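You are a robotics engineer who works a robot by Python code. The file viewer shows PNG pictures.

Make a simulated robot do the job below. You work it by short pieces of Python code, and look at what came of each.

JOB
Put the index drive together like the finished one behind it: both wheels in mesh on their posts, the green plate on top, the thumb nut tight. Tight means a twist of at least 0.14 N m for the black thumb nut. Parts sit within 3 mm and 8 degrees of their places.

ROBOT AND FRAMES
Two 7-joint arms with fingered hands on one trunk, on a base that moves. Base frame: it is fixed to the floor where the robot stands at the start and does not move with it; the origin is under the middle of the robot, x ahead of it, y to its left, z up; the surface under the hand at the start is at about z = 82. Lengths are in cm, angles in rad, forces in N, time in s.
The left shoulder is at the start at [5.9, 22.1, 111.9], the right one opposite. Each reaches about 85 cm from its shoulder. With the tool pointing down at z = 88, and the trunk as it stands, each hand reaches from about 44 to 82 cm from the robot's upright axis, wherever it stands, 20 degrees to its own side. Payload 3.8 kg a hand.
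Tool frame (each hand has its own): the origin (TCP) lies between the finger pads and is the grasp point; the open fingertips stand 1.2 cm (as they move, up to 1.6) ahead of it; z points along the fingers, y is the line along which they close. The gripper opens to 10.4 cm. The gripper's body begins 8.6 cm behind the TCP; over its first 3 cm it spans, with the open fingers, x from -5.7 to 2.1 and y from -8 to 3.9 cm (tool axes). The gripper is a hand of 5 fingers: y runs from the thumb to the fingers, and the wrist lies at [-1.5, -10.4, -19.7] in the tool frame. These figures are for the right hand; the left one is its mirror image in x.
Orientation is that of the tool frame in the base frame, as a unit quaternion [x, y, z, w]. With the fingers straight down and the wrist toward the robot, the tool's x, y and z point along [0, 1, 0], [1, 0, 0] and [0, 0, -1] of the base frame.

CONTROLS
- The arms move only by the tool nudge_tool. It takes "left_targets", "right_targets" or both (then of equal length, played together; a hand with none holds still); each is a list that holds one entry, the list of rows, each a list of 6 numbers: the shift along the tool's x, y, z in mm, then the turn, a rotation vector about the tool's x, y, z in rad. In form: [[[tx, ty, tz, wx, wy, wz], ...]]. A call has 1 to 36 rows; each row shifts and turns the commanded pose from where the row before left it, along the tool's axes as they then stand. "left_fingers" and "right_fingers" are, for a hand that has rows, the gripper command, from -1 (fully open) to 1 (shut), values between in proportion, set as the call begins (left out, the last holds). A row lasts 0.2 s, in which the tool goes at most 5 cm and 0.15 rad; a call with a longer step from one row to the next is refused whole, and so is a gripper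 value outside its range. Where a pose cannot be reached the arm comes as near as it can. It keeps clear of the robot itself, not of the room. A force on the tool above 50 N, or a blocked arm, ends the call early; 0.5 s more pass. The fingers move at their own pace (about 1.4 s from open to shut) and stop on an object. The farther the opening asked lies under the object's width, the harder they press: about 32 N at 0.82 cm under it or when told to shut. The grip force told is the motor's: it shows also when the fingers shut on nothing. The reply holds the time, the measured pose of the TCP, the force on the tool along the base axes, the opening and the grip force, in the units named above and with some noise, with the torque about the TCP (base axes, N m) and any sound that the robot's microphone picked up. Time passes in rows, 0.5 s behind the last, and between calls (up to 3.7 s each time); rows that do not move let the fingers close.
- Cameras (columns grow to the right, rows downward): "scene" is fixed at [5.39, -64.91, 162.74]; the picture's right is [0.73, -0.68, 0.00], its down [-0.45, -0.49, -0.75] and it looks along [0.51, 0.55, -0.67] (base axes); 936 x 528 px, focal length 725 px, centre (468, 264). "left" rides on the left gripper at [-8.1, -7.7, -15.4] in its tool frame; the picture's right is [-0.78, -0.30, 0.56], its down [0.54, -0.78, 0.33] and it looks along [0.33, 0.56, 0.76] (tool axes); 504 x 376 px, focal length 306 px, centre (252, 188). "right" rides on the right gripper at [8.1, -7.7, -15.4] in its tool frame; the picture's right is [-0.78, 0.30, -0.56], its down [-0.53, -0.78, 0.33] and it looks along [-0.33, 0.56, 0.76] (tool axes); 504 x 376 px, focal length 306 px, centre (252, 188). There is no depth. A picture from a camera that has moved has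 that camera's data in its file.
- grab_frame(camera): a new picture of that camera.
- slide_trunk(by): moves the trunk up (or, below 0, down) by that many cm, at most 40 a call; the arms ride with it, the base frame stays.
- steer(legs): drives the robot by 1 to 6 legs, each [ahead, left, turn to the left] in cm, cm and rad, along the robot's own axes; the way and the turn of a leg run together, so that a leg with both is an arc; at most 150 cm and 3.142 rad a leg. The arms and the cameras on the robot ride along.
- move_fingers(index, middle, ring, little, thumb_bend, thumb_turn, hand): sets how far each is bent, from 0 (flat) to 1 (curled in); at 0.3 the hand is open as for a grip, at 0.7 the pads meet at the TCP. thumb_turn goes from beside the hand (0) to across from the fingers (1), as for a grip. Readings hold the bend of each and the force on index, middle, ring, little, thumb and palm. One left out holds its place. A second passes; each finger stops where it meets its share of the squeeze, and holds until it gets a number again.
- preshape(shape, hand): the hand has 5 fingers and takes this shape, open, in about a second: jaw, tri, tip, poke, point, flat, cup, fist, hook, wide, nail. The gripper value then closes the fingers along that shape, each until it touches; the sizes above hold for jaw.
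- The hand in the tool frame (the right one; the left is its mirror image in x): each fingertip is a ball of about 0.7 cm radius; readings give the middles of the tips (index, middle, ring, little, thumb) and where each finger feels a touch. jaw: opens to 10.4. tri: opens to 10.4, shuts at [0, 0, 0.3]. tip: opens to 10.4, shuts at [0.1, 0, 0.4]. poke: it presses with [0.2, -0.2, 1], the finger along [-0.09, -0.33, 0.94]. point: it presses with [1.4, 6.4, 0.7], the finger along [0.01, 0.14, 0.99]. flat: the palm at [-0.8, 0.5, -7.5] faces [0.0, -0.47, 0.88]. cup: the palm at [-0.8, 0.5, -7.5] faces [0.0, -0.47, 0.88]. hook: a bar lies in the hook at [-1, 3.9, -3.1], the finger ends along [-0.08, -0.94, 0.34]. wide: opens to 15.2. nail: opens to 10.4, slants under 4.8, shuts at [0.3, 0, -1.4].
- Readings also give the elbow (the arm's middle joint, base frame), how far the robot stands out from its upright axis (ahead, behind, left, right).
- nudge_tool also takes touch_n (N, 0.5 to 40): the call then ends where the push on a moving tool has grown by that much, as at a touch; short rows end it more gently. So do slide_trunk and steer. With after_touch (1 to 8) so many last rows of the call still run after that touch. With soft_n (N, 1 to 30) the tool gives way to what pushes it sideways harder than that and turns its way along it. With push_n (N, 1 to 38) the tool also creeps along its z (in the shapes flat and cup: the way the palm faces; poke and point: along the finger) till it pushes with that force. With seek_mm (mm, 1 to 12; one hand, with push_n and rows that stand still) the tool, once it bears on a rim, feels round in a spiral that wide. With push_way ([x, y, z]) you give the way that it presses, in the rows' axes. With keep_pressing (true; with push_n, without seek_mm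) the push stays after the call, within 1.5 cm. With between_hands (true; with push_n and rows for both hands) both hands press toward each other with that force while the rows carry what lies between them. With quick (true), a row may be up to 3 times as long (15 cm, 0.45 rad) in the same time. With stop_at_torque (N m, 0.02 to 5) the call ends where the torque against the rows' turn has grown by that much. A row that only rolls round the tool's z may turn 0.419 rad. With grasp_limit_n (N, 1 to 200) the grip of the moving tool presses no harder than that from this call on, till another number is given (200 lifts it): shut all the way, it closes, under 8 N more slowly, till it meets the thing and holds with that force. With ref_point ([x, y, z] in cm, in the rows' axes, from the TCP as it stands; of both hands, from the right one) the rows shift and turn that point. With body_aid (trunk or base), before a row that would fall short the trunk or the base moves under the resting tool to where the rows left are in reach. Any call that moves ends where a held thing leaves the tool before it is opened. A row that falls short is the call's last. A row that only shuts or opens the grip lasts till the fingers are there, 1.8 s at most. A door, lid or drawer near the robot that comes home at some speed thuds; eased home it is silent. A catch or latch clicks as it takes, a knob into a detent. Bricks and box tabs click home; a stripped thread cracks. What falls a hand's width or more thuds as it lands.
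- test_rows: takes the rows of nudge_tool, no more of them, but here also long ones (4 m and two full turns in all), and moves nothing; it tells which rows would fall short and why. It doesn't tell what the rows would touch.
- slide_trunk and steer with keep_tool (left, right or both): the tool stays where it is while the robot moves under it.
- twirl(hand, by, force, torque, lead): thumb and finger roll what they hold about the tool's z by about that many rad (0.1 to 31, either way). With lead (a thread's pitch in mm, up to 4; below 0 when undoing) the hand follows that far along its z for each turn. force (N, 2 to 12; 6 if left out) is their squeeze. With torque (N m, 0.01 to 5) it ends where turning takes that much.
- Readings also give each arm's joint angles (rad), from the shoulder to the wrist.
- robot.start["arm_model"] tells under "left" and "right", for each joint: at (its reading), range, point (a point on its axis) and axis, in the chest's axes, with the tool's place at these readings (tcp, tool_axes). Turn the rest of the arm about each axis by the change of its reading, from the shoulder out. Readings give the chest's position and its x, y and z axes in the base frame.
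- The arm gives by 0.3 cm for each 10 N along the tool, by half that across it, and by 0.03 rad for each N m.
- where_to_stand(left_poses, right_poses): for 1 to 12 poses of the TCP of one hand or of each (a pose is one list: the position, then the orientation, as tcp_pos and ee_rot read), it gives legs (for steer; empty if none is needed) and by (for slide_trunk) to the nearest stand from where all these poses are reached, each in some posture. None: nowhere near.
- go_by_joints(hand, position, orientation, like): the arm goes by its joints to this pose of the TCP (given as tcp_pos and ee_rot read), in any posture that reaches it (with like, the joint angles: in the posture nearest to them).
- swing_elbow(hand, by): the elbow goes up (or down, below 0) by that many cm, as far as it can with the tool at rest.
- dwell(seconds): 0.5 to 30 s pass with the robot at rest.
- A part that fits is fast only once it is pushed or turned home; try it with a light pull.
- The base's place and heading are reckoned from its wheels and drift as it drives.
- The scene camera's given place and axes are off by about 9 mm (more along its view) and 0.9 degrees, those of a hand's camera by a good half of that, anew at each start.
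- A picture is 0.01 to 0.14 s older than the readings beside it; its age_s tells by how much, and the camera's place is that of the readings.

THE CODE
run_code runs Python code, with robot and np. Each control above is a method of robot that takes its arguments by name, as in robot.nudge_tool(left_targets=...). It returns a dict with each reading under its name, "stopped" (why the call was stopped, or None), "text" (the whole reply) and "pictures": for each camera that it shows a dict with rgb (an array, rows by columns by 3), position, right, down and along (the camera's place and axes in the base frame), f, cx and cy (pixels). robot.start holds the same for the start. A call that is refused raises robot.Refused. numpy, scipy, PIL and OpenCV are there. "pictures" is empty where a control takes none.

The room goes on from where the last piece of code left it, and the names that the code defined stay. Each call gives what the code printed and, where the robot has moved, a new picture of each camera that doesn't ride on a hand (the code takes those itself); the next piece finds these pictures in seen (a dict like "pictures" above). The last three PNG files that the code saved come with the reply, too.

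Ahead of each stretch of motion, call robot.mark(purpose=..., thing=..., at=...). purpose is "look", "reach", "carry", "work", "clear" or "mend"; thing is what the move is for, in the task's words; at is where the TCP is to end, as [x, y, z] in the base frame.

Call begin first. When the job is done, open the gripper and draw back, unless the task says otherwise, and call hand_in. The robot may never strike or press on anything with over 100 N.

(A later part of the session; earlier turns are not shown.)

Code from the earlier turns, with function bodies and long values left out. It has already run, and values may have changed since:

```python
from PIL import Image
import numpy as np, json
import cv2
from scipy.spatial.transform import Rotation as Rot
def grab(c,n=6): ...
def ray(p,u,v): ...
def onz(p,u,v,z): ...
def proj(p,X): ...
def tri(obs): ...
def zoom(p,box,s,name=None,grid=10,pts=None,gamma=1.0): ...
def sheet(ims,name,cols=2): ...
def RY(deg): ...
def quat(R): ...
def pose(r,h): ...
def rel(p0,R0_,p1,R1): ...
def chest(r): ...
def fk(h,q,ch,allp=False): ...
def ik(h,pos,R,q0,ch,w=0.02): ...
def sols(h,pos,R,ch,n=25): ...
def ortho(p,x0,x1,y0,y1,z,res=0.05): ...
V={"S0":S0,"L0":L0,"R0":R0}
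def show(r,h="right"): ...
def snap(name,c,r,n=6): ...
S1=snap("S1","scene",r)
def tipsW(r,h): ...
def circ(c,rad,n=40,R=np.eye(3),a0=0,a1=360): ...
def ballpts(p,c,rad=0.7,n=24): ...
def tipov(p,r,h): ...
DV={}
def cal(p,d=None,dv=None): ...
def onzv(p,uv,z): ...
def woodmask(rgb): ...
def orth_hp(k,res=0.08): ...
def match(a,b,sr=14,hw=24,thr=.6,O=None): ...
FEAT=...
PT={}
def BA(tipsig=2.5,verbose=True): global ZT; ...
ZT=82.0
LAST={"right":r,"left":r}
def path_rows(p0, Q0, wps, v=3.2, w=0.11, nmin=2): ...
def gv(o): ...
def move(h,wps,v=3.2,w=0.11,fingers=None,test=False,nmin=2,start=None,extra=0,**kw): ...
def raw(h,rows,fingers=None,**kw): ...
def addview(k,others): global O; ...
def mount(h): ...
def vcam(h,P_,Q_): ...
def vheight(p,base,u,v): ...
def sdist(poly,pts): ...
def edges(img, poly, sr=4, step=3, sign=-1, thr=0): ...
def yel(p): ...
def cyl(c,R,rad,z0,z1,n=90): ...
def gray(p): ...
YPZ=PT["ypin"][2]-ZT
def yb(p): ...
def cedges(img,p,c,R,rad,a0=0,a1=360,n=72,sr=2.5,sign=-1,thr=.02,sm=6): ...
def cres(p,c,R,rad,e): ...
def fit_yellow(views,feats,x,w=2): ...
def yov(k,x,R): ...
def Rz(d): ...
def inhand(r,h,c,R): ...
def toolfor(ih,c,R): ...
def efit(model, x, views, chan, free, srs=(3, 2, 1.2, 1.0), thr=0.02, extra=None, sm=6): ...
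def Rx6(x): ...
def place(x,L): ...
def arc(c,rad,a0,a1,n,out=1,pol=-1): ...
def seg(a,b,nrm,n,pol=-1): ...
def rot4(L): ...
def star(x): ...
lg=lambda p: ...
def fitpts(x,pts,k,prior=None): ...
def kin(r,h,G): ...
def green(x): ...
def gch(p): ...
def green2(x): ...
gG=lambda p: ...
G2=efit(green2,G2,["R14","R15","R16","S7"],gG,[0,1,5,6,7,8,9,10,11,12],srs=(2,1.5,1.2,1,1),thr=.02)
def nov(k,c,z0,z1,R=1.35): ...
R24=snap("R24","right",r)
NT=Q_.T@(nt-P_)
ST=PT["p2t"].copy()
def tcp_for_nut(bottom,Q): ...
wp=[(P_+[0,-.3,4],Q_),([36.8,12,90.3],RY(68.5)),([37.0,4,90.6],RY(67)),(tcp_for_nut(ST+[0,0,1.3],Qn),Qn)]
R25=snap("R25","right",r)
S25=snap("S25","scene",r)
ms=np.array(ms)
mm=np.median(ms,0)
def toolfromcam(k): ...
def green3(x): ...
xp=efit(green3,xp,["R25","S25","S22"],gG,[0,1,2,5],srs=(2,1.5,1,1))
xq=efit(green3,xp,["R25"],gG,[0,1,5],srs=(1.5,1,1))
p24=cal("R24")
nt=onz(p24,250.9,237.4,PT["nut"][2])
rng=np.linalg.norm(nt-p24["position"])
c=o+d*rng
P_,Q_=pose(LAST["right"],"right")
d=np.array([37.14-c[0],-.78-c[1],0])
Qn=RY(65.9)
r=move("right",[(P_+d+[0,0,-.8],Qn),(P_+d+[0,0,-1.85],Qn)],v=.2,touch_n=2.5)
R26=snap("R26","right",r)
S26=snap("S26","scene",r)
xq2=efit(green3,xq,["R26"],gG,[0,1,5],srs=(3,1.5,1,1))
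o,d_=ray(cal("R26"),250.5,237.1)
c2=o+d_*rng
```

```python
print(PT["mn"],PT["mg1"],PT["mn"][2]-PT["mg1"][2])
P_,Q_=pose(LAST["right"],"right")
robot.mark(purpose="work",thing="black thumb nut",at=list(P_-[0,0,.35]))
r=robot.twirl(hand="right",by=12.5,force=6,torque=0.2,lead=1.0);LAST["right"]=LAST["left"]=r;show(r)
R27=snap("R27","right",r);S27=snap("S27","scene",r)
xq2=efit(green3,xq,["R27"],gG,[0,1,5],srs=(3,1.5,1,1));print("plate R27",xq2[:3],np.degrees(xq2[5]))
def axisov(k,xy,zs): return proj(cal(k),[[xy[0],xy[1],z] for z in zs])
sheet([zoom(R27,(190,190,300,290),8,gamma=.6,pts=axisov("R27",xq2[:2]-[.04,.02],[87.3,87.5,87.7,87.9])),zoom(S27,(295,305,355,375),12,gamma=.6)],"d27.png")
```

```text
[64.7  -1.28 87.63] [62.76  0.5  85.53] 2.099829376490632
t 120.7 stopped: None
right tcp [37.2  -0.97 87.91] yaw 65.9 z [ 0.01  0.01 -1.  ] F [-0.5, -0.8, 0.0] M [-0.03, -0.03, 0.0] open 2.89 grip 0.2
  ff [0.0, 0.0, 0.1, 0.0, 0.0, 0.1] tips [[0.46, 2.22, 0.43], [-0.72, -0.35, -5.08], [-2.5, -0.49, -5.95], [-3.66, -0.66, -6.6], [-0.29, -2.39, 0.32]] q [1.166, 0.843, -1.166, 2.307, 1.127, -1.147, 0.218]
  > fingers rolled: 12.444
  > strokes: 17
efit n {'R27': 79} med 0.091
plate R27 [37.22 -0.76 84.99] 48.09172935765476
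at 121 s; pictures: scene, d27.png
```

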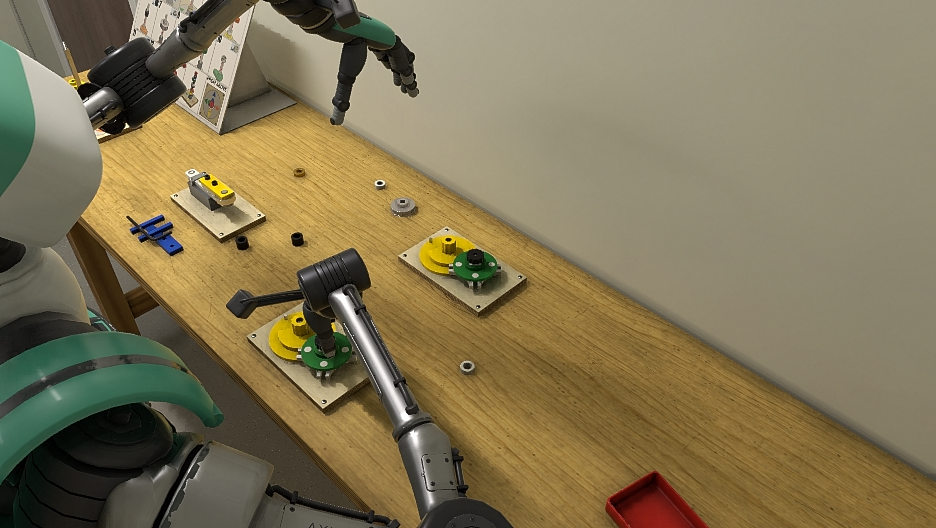

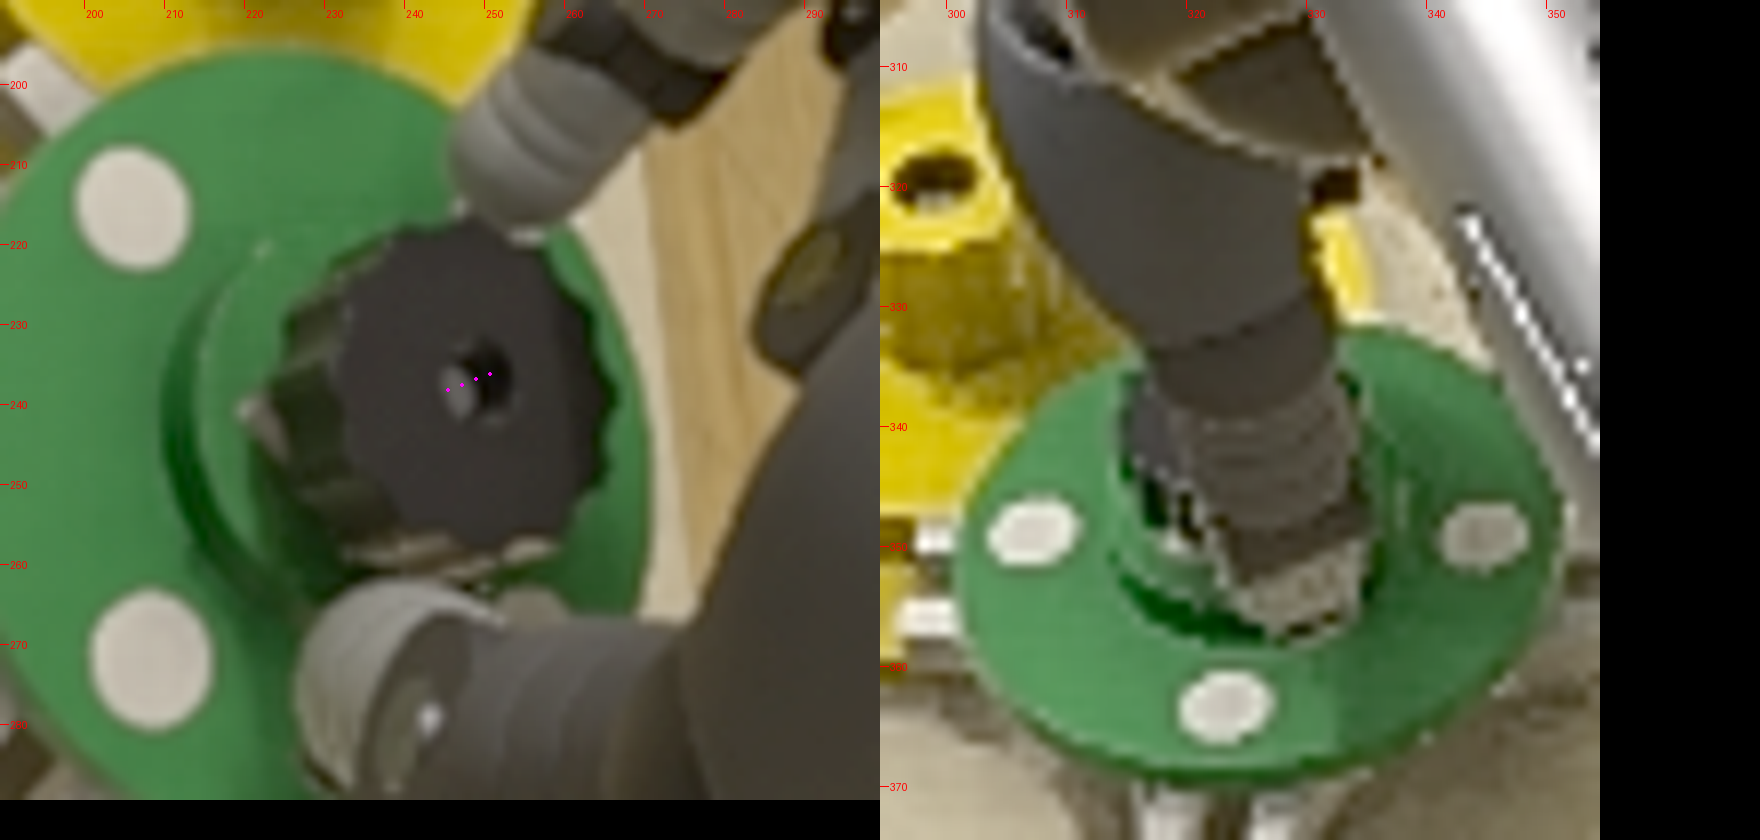

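```python
r=robot.twirl(hand="right",by=19,force=8,torque=0.2,lead=1.0);LAST["right"]=LAST["left"]=r;show(r)
R28=snap("R28","right",r);S28=snap("S28","scene",r)
xq2=efit(green3,xq,["R28"],gG,[0,1,5],srs=(3,1.5,1,1));print("plate R28",xq2[:3],np.degrees(xq2[5]))
sheet([zoom(R28,(190,190,300,290),8,gamma=.6,pts=axisov("R28",xq2[:2]-[.04,.02],[87.3,87.5,87.7,87.9])),zoom(S28,(295,305,355,375),12,gamma=.6)],"d28.png")
```

```text
t 170.9 stopped: the grip shut on nothing
right tcp [35.52 -0.33 88.1 ] yaw 87.4 z [-0.01  0.02 -1.  ] F [-5.8, 0.1, 2.2] M [-0.03, 0.01, -0.04] open 0.45 grip 8.6
  ff [6.4, 0.0, 0.0, 0.0, 6.6, 0.0] tips [[0.2, -0.07, 0.23], [-0.94, -0.27, -5.8], [-2.51, -0.4, -6.49], [-3.7, -0.63, -6.93], [0.36, -1.13, 0.14]] q [1.756, 0.855, -1.744, 2.21, 1.644, -0.789, -0.236]
  > right_touch: [[0.03, -0.37, 0.29], -, -, -, [0.04, -0.74, 0.26]]
  > fingers rolled: 8.866
  > strokes: 13
  > stopped: the grip shut on nothing
efit n {'R28': 91} med 0.105
plate R28 [37.18 -0.79 84.99] 48.070368015824336
at 171 s; pictures: scene, d28.png
```

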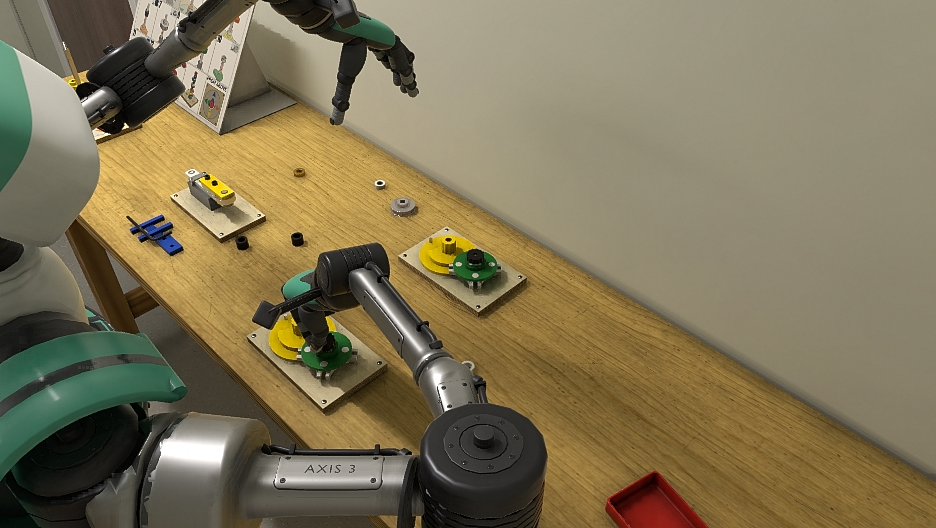

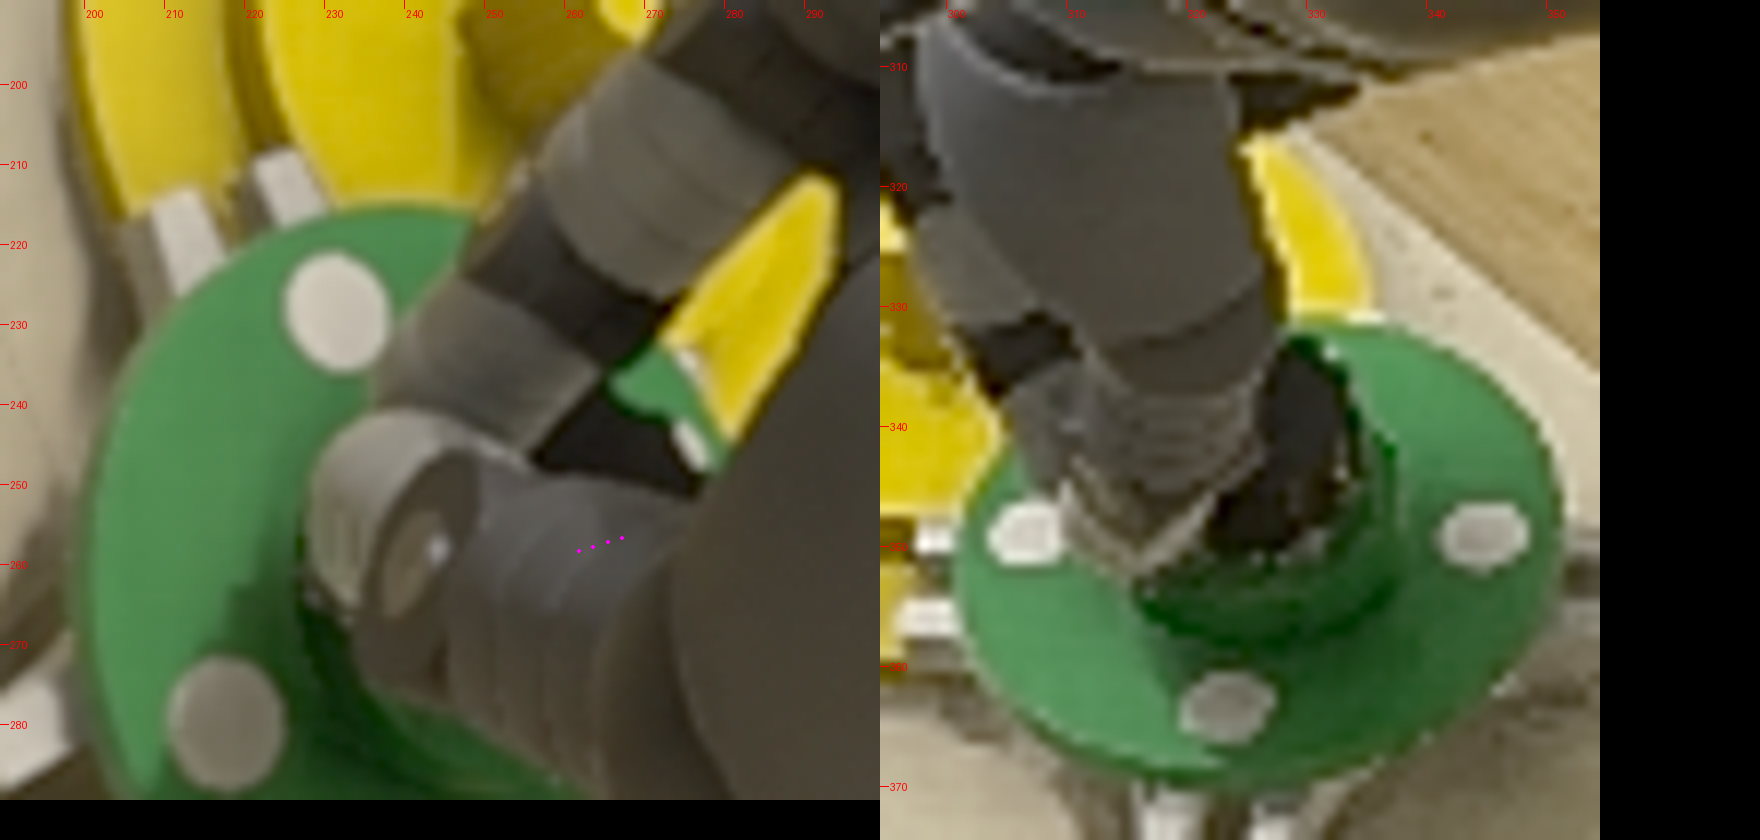

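```python
P_,Q_=pose(LAST["right"],"right")
robot.mark(purpose="mend",thing="black thumb nut",at=[37.15,-.85,87.6])
r=move("right",[(P_+[-.2,0,1.1],Q_),([37.1,-.85,90.2],RY(78))],v=.9,w=.06,fingers=gv(1.5))
r=robot.preshape(shape="tri",hand="right");LAST["right"]=LAST["left"]=r;show(r)
R29=snap("R29","right",r);S29=snap("S29","scene",r)
xq2=efit(green3,xq,["R29"],gG,[0,1,5],srs=(3,1.5,1,1));print("plate R29",xq2[:3],np.degrees(xq2[5]),toolfromcam("R29")[0])
sheet([zoom(R29,(160,180,290,310),7,gamma=.6,pts=axisov("R29",xq2[:2]-[.04,.02],[87.3,87.5,87.7,87.9])),zoom(S29,(265,295,365,385),10,gamma=.6)],"d29.png")
```

```text
t 172.4 stopped: None
right tcp [37.41 -0.81 90.1 ] yaw 78.2 z [-0.   -0.01 -1.  ] F [-0.6, -0.5, 1.0] M [-0.03, -0.01, -0.01] open 1.48 grip 0.0
  ff [0.1, 0.0, 0.1, 0.0, 0.1, 0.0] tips [[0.09, 1.37, 0.37], [-0.78, -0.29, -4.8], [-2.55, -0.64, -5.62], [-3.63, -0.73, -6.18], [0.04, -1.4, 0.3]] q [1.812, 0.867, -1.724, 2.227, 1.552, -0.822, -0.01]
  > right joints allow a turn about the tool's z of: [2.618, -3.142]
t 173.3 stopped: None
right tcp [37.4 -0.8 90.1] yaw 78.3 z [ 0.   -0.01 -1.  ] F [0.5, 0.2, 0.4] M [-0.03, 0.01, -0.05] open 10.0 grip 0.2
  ff [0.1, 0.0, 0.0, 0.0, 0.0, 0.0] tips [[0.79, 5.83, 0.25], [-0.97, 5.33, 0.43], [-2.5, -0.66, -5.5], [-3.63, -0.73, -6.18], [-0.04, -5.86, 0.16]] q [1.81, 0.867, -1.724, 2.227, 1.55, -0.822, -0.01]
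efit n {'R29': 100} med 0.098
plate R29 [37.18 -0.85 84.99] 48.03021071841884 [37.48 -0.97 90.1 ]
at 173 s; pictures: scene, d29.png
```

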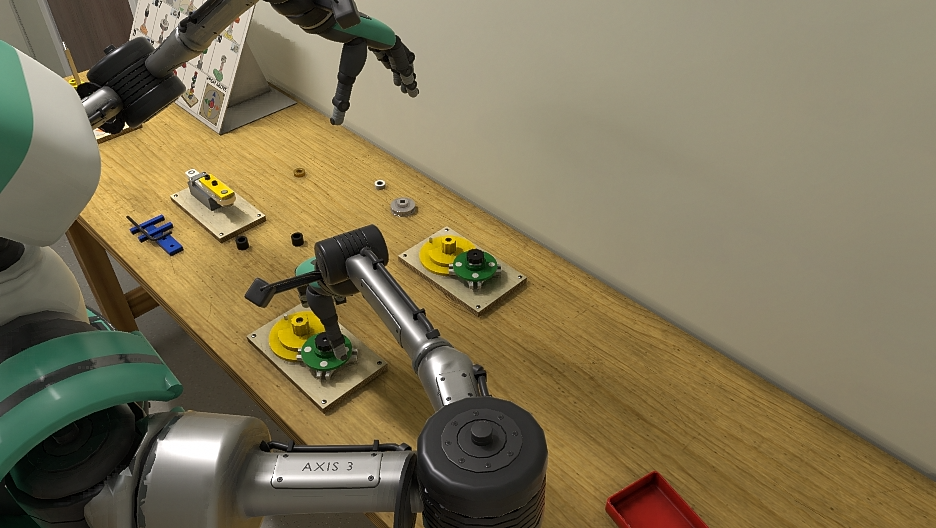

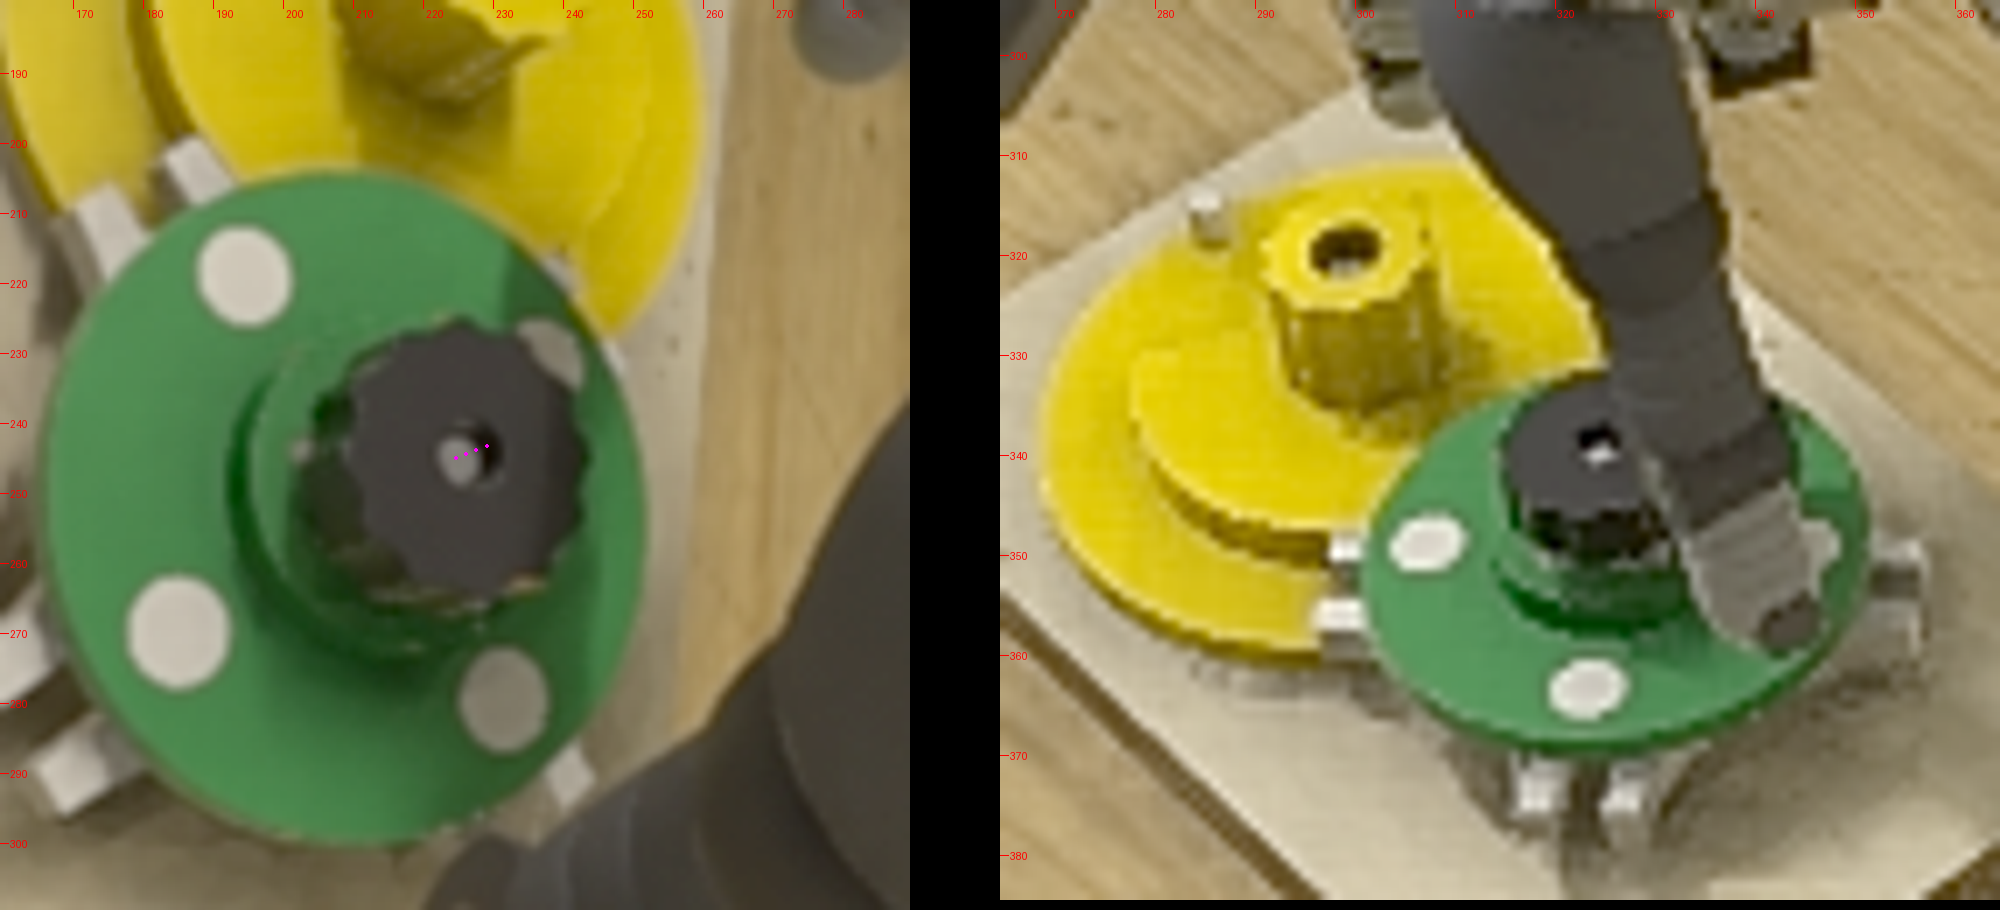

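```python
robot.mark(purpose="reach",thing="black thumb nut",at=[37.14,-.85,87.55])
P_,Q_=pose(LAST["right"],"right");P_=(P_+toolfromcam("R29")[0])/2
rows=path_rows(P_,Q_,[([37.14,-.85,89.0],RY(78))],v=.3,nmin=5)+path_rows(np.array([37.14,-.85,89.0]),RY(78),[([37.14,-.85,87.58],RY(78))],v=.5)+[[0]*6]
r=raw("right",rows,fingers=gv(3.8))
R30=snap("R30","right",r)
xq2=efit(green3,xq,["R30"],gG,[0,1,5],srs=(3,1.5,1,1));Pc,Qc=toolfromcam("R30");print("plate",xq2[:3],np.degrees(xq2[5]),Pc,Qc.T@(np.r_[xq2[:2]-[.04,.02],87.56]-Pc))
zoom(R30,(190,180,300,300),8,"d30.png",gamma=.6,pts=axisov("R30",xq2[:2]-[.04,.02],[87.3,87.5,87.7,87.9]))
```

```text
t 175.4 stopped: None
right tcp [37.07 -0.74 87.49] yaw 77.7 z [-0.01  0.   -1.  ] F [-0.2, -0.2, 0.8] M [0.02, 0.0, 0.0] open 3.78 grip 0.0
  ff [0.1, 0.1, 0.0, 0.1, 0.0, 0.0] tips [[0.91, 2.57, 0.41], [-0.91, 2.58, 0.45], [-2.5, -0.66, -5.5], [-3.63, -0.83, -6.08], [-0.04, -2.65, 0.34]] q [1.758, 0.866, -1.758, 2.227, 1.47, -0.78, 0.016]
  > right joints allow a turn about the tool's z of: [2.618, -3.142]
efit n {'R30': 78} med 0.103
plate [37.22 -0.82 84.99] 48.13986285436982 [37.16 -0.88 87.57] [-0.01  0.05  0.01]
at 175 s; pictures: scene, d30.png
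```

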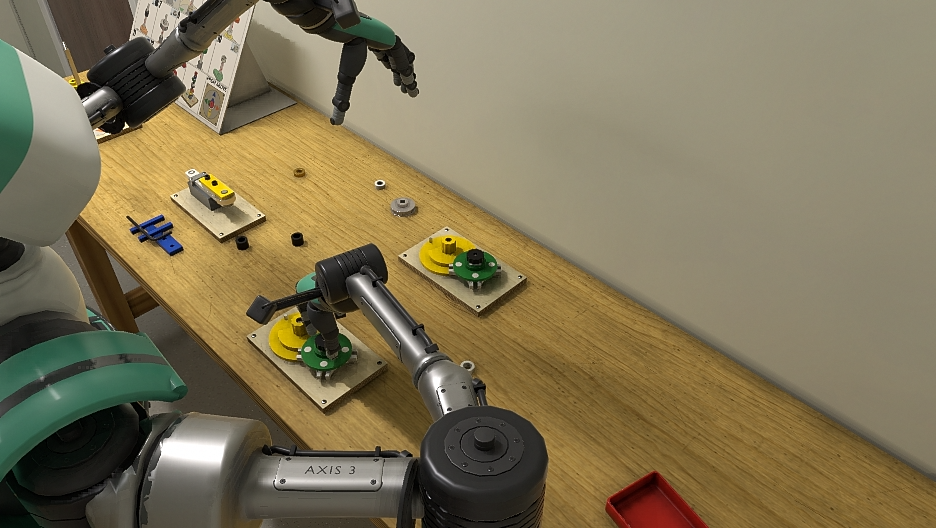

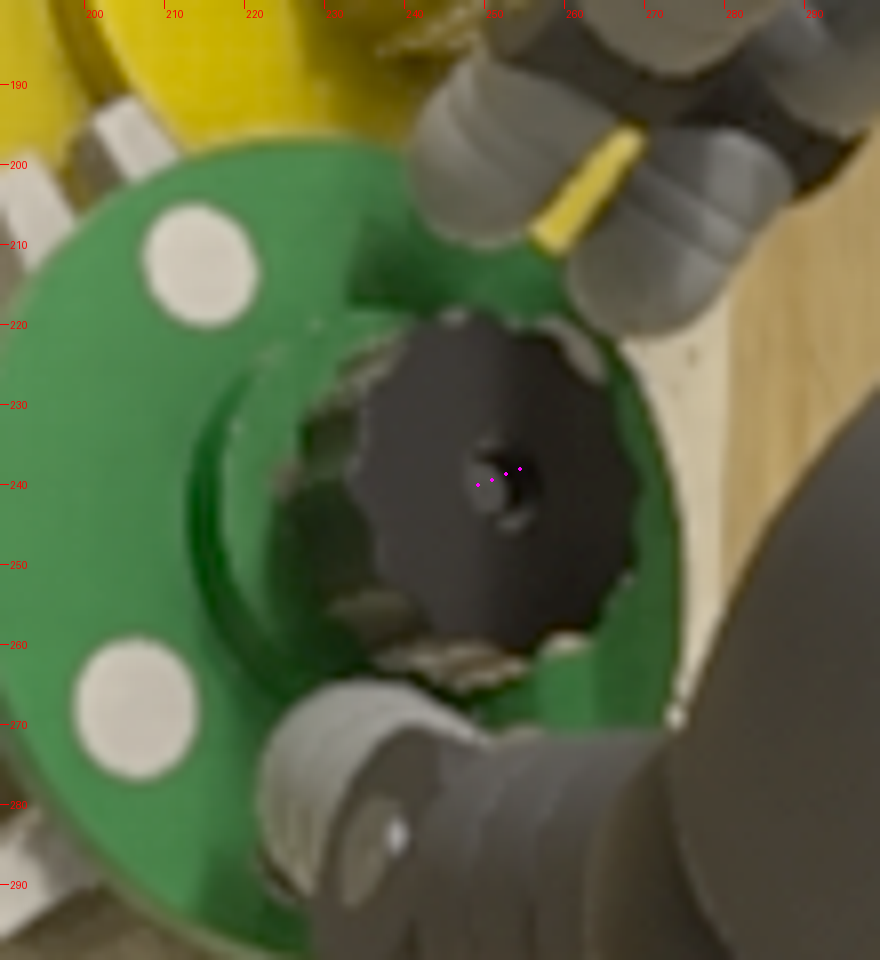

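```python
robot.mark(purpose="work",thing="black thumb nut",at=[37.14,-.85,87.55])
r=raw("right",[[0]*6]*5,fingers=1,grasp_limit_n=26)
R31=snap("R31","right",r)
zoom(R31,(190,180,300,300),8,"d31.png",gamma=.6)
```

```text
t 177.5 stopped: None
right tcp [37.05 -0.72 87.58] yaw 77.6 z [-0.  0. -1.] F [-0.1, 1.5, 0.2] M [0.03, 0.0, -0.02] open 1.65 grip 18.3
  ff [10.4, 8.8, 0.0, 0.0, 16.7, 0.0] tips [[0.94, 1.33, 0.46], [-0.89, 1.41, 0.42], [-2.54, -0.62, -6.31], [-3.58, -0.77, -6.77], [0.0, -1.98, 0.24]] q [1.758, 0.867, -1.759, 2.229, 1.468, -0.78, 0.017]
  > right_touch: [[0.61, 0.94, 0.4], [-0.74, 1.07, 0.43], -, -, [0.04, -1.5, 0.3]]
  > right joints allow a turn about the tool's z of: [2.618, -3.142]
at 178 s; pictures: scene, d31.png
```

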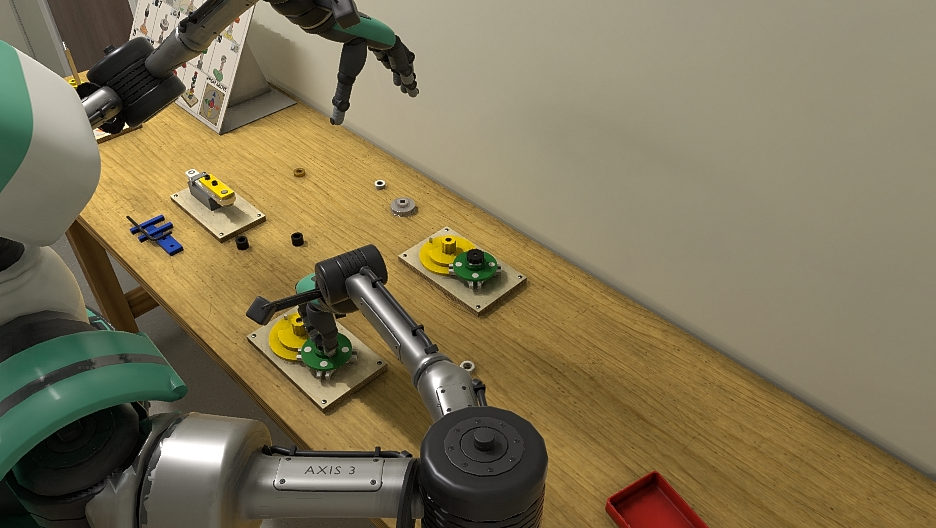

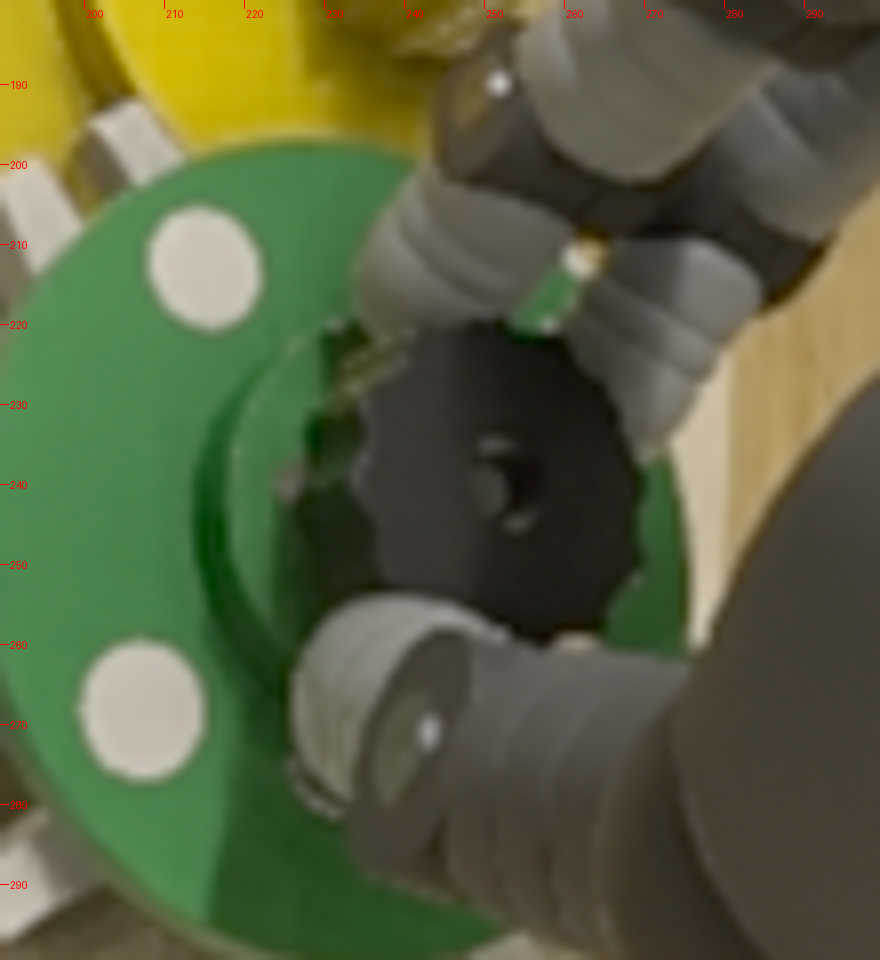

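```python
r=raw("right",[[0,0,0,0,0,0.025]]*18+[[0]*6]*3,stop_at_torque=0.2)
R32=snap("R32","right",r)
def topview(k,c,z,half=2.2,res=.008):
    p=cal(k);a=np.arange(half,-half,-res);X,Y=np.meshgrid(c[0]+a,c[1]+a,indexing='ij')
    uv=proj(p,np.stack([X,Y,np.full_like(X,z)],-1)).astype(np.float32)
    return Image.fromarray((255*(cv2.remap(p["rgb"],uv[...,0],uv[...,1],cv2.INTER_CUBIC)/255.)**.55).astype(np.uint8))
sheet([zoom(R32,(190,180,300,300),5,gamma=.6),topview("R31",[37.17,-.83],87.56),topview("R32",[37.17,-.83],87.56)],"d32.png",3)
```

```text
t 181.2 stopped: stopped in row 11 (right hand): the torque grew by the amount asked; the commanded pose is now the measured one
right tcp [36.92 -0.69 87.51] yaw 63.7 z [-0.01  0.   -1.  ] F [-0.2, 0.9, 0.1] M [0.02, 0.03, 0.2] open 1.55 grip 25.5
  ff [18.5, 12.9, 0.0, 0.1, 26.0, 0.1] tips [[0.71, 1.32, 0.36], [-0.91, 1.42, 0.27], [-2.47, -0.35, -6.57], [-3.66, -0.5, -7.17], [-0.32, -1.99, 0.22]] q [1.77, 0.871, -1.777, 2.313, 1.19, -0.82, 0.463]
  > right_touch: [[0.45, 1.01, 0.47], [-0.83, 0.97, 0.29], -, -, [-0.35, -1.53, 0.21]]
  > right joints allow a turn about the tool's z of: [2.269, -3.491]
  > stopped in row 11 (right hand): the torque grew by the amount asked; the commanded pose is now the measured one
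at 181 s; pictures: scene, d32.png
```

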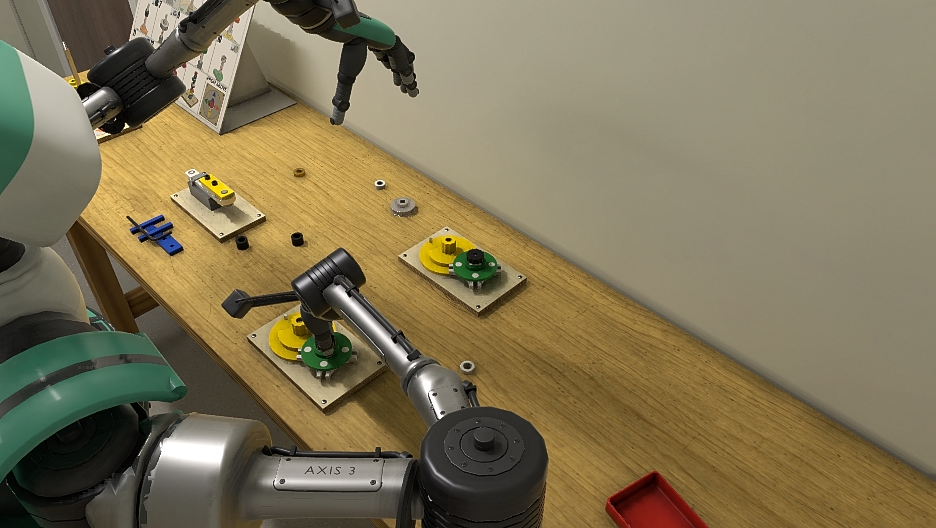

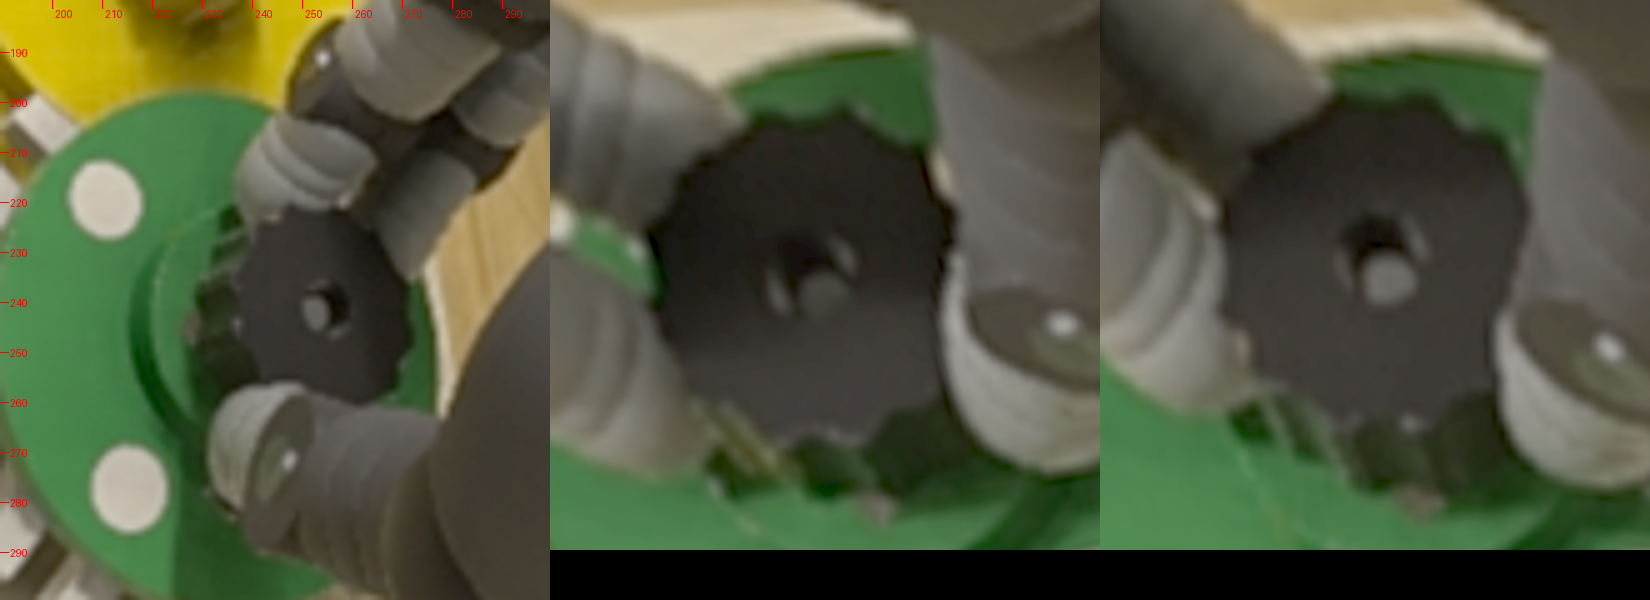

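```python
r=robot.dwell(seconds=1.0);LAST["right"]=LAST["left"]=r;show(r)
```

```text
t 182.2 stopped: None
right tcp [36.92 -0.7  87.5 ] yaw 63.7 z [-0.01  0.   -1.  ] F [0.1, 0.5, -0.3] M [0.04, -0.01, 0.2] open 1.55 grip 25.7
  ff [19.0, 12.8, 0.0, 0.0, 26.1, 0.0] tips [[0.71, 1.32, 0.36], [-0.91, 1.42, 0.27], [-2.47, -0.35, -6.57], [-3.66, -0.5, -7.17], [-0.32, -1.99, 0.22]] q [1.77, 0.871, -1.777, 2.313, 1.192, -0.82, 0.459]
  > right_touch: [[0.56, 1.03, 0.38], [-0.83, 0.94, 0.34], -, -, [-0.18, -1.45, 0.15]]
at 182 s; pictures: scene
```

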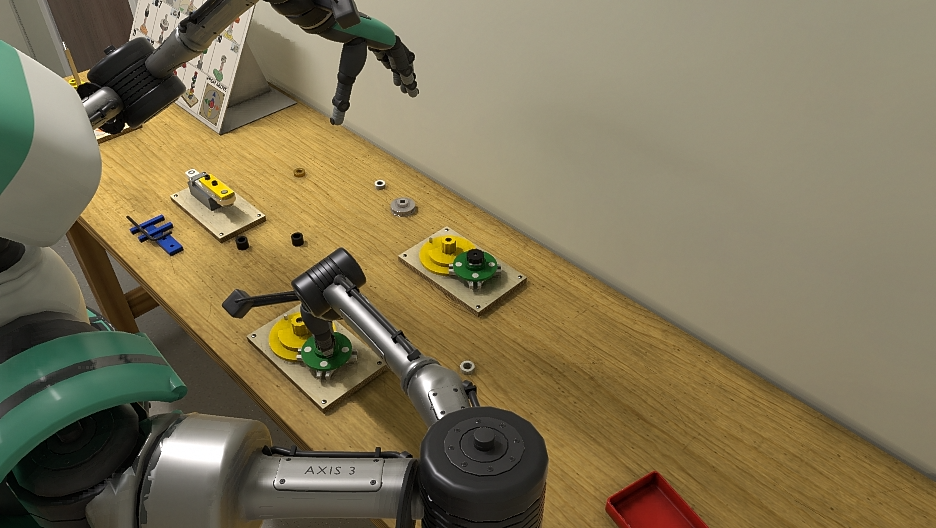

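```python
robot.mark(purpose="clear",thing="black thumb nut",at=[47,-22,102])
r=raw("right",[[0]*6],fingers=gv(4.4))
P_,Q_=pose(r,"right")
wp=[(P_+[0,0,4.5],Q_),([40,-7,97.5],RY(58)),([47,-22,102],RY(45))]
print(move("right",wp,test=True))
r=move("right",wp,v=2.8)
S33=snap("S33","scene",r,10);L33=snap("L33","left",r);R33=snap("R33","right",r)
sheet([zoom(S33,(255,295,375,395),7,gamma=.8),zoom(S33,(405,215,525,315),7,gamma=.8)],"f1.png")
df=np.abs(S33["rgb"].astype(int)-S1["rgb"].astype(int)).max(2)
sheet([Image.fromarray(S33["rgb"]),Image.fromarray(np.clip(df*3,0,255).astype(np.uint8)).convert("RGB")],"f2.png",1)
xp2=efit(green3,xp,["S33"],gG,[0,1,5],srs=(2,1,1));print("plate",xp2[:3],np.degrees(xp2[5]),"before",xp[:3])
print("pin",onz(cal("S33"),285.2,314.8,83.48+YPZ),"p1",PT["p1t"])
```

```text
t 183.8 stopped: None
right tcp [36.93 -0.73 87.48] yaw 63.4 z [-0.  0. -1.] F [-0.6, 0.5, -1.0] M [-0.02, -0.02, 0.03] open 4.48 grip 0.2
  ff [0.0, 0.0, 0.0, 0.1, 0.0, 0.1] tips [[0.8, 2.86, 0.39], [-0.94, 2.88, 0.37], [-2.42, -0.71, -5.66], [-3.61, -0.77, -6.16], [0.08, -2.97, 0.31]] q [1.77, 0.871, -1.777, 2.314, 1.187, -0.824, 0.469]
  > right joints allow a turn about the tool's z of: [2.269, -3.491]
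('every row is in reach', 12)
t 187.8 stopped: None
right tcp [ 46.89 -21.95 101.97] yaw 45.0 z [-0.01  0.   -1.  ] F [-0.1, 0.3, -0.1] M [0.0, -0.02, 0.01] open 4.48 grip 0.1
  ff [0.0, 0.0, 0.1, 0.0, 0.0, 0.0] tips [[0.8, 2.86, 0.39], [-0.94, 2.88, 0.37], [-2.42, -0.71, -5.66], [-3.61, -0.77, -6.16], [0.08, -2.97, 0.31]] q [1.895, 1.342, -1.48, 2.065, 1.758, -1.127, -0.047]
  > right joints allow a turn about the tool's z of: [3.142, -2.793]
efit n {'S33': 91} med 0.096
plate [37.18 -0.76 84.99] 48.04584122901056 before [37.19 -0.76 84.99]
pin [36.69  9.22 84.97] p1 [36.8   5.16 86.45]
at 188 s; pictures: scene, f1.png, f2.png
```

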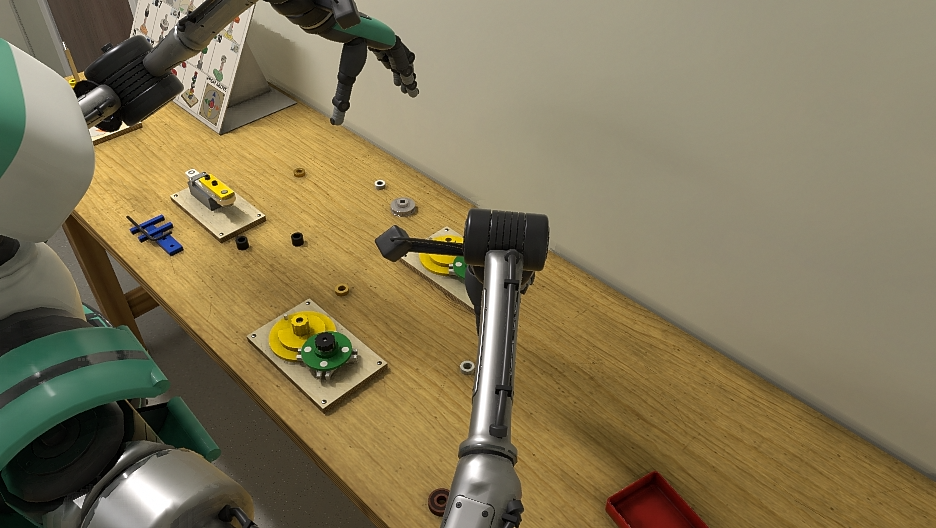

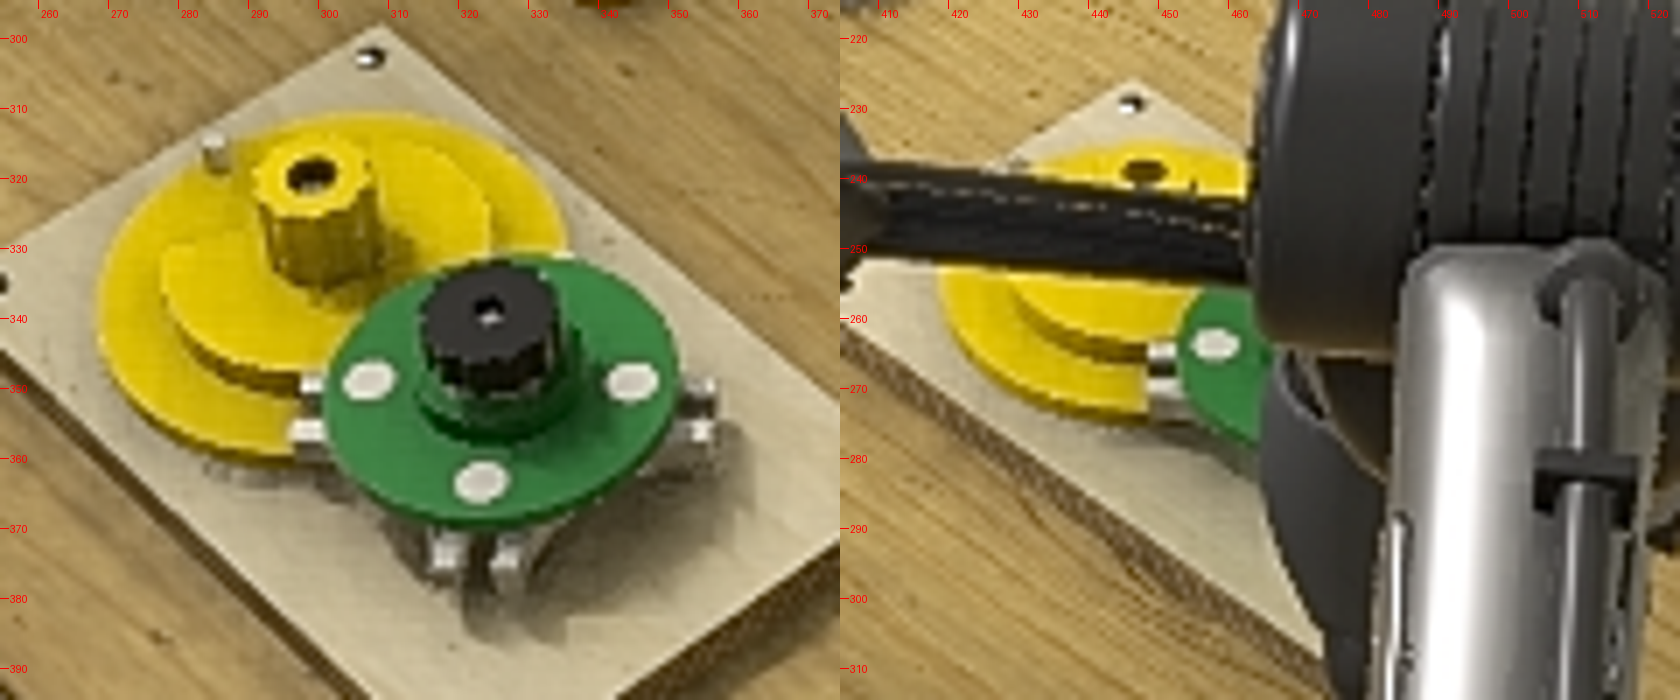

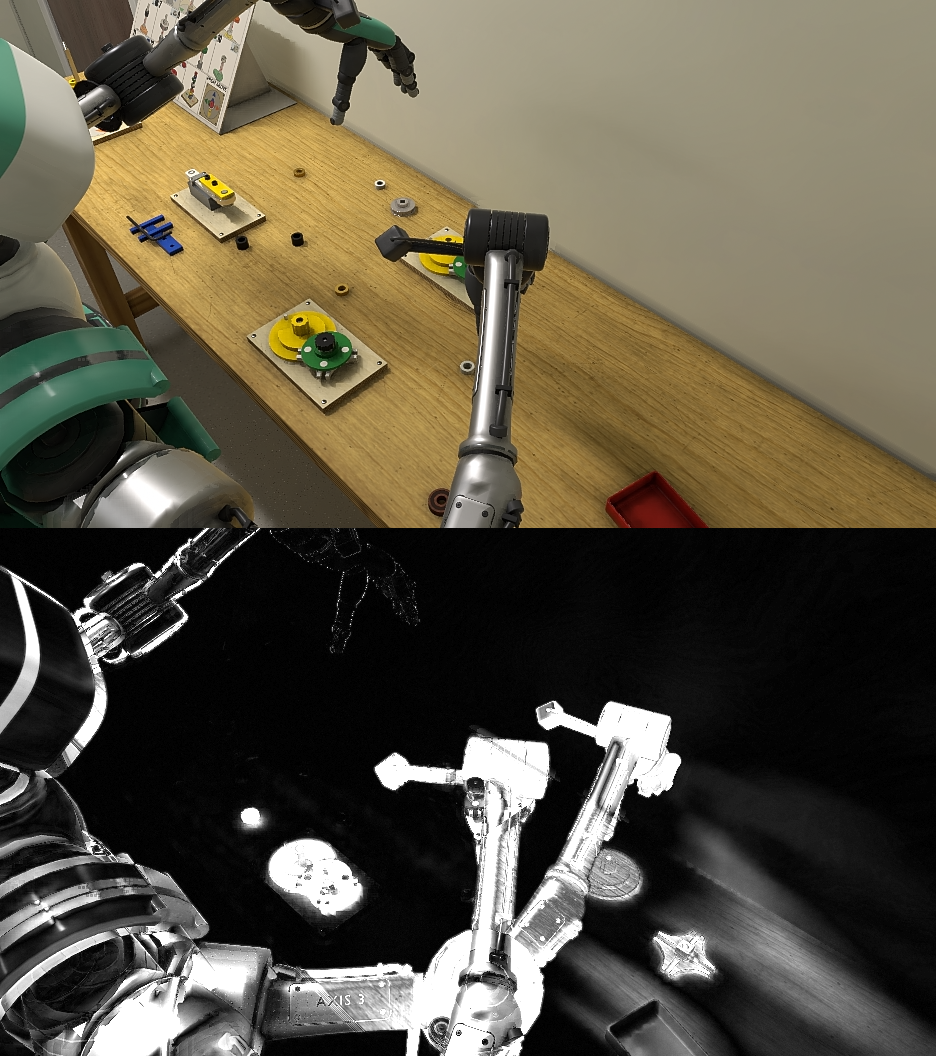

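Request:
hand_in()

```text
Handed in.
```

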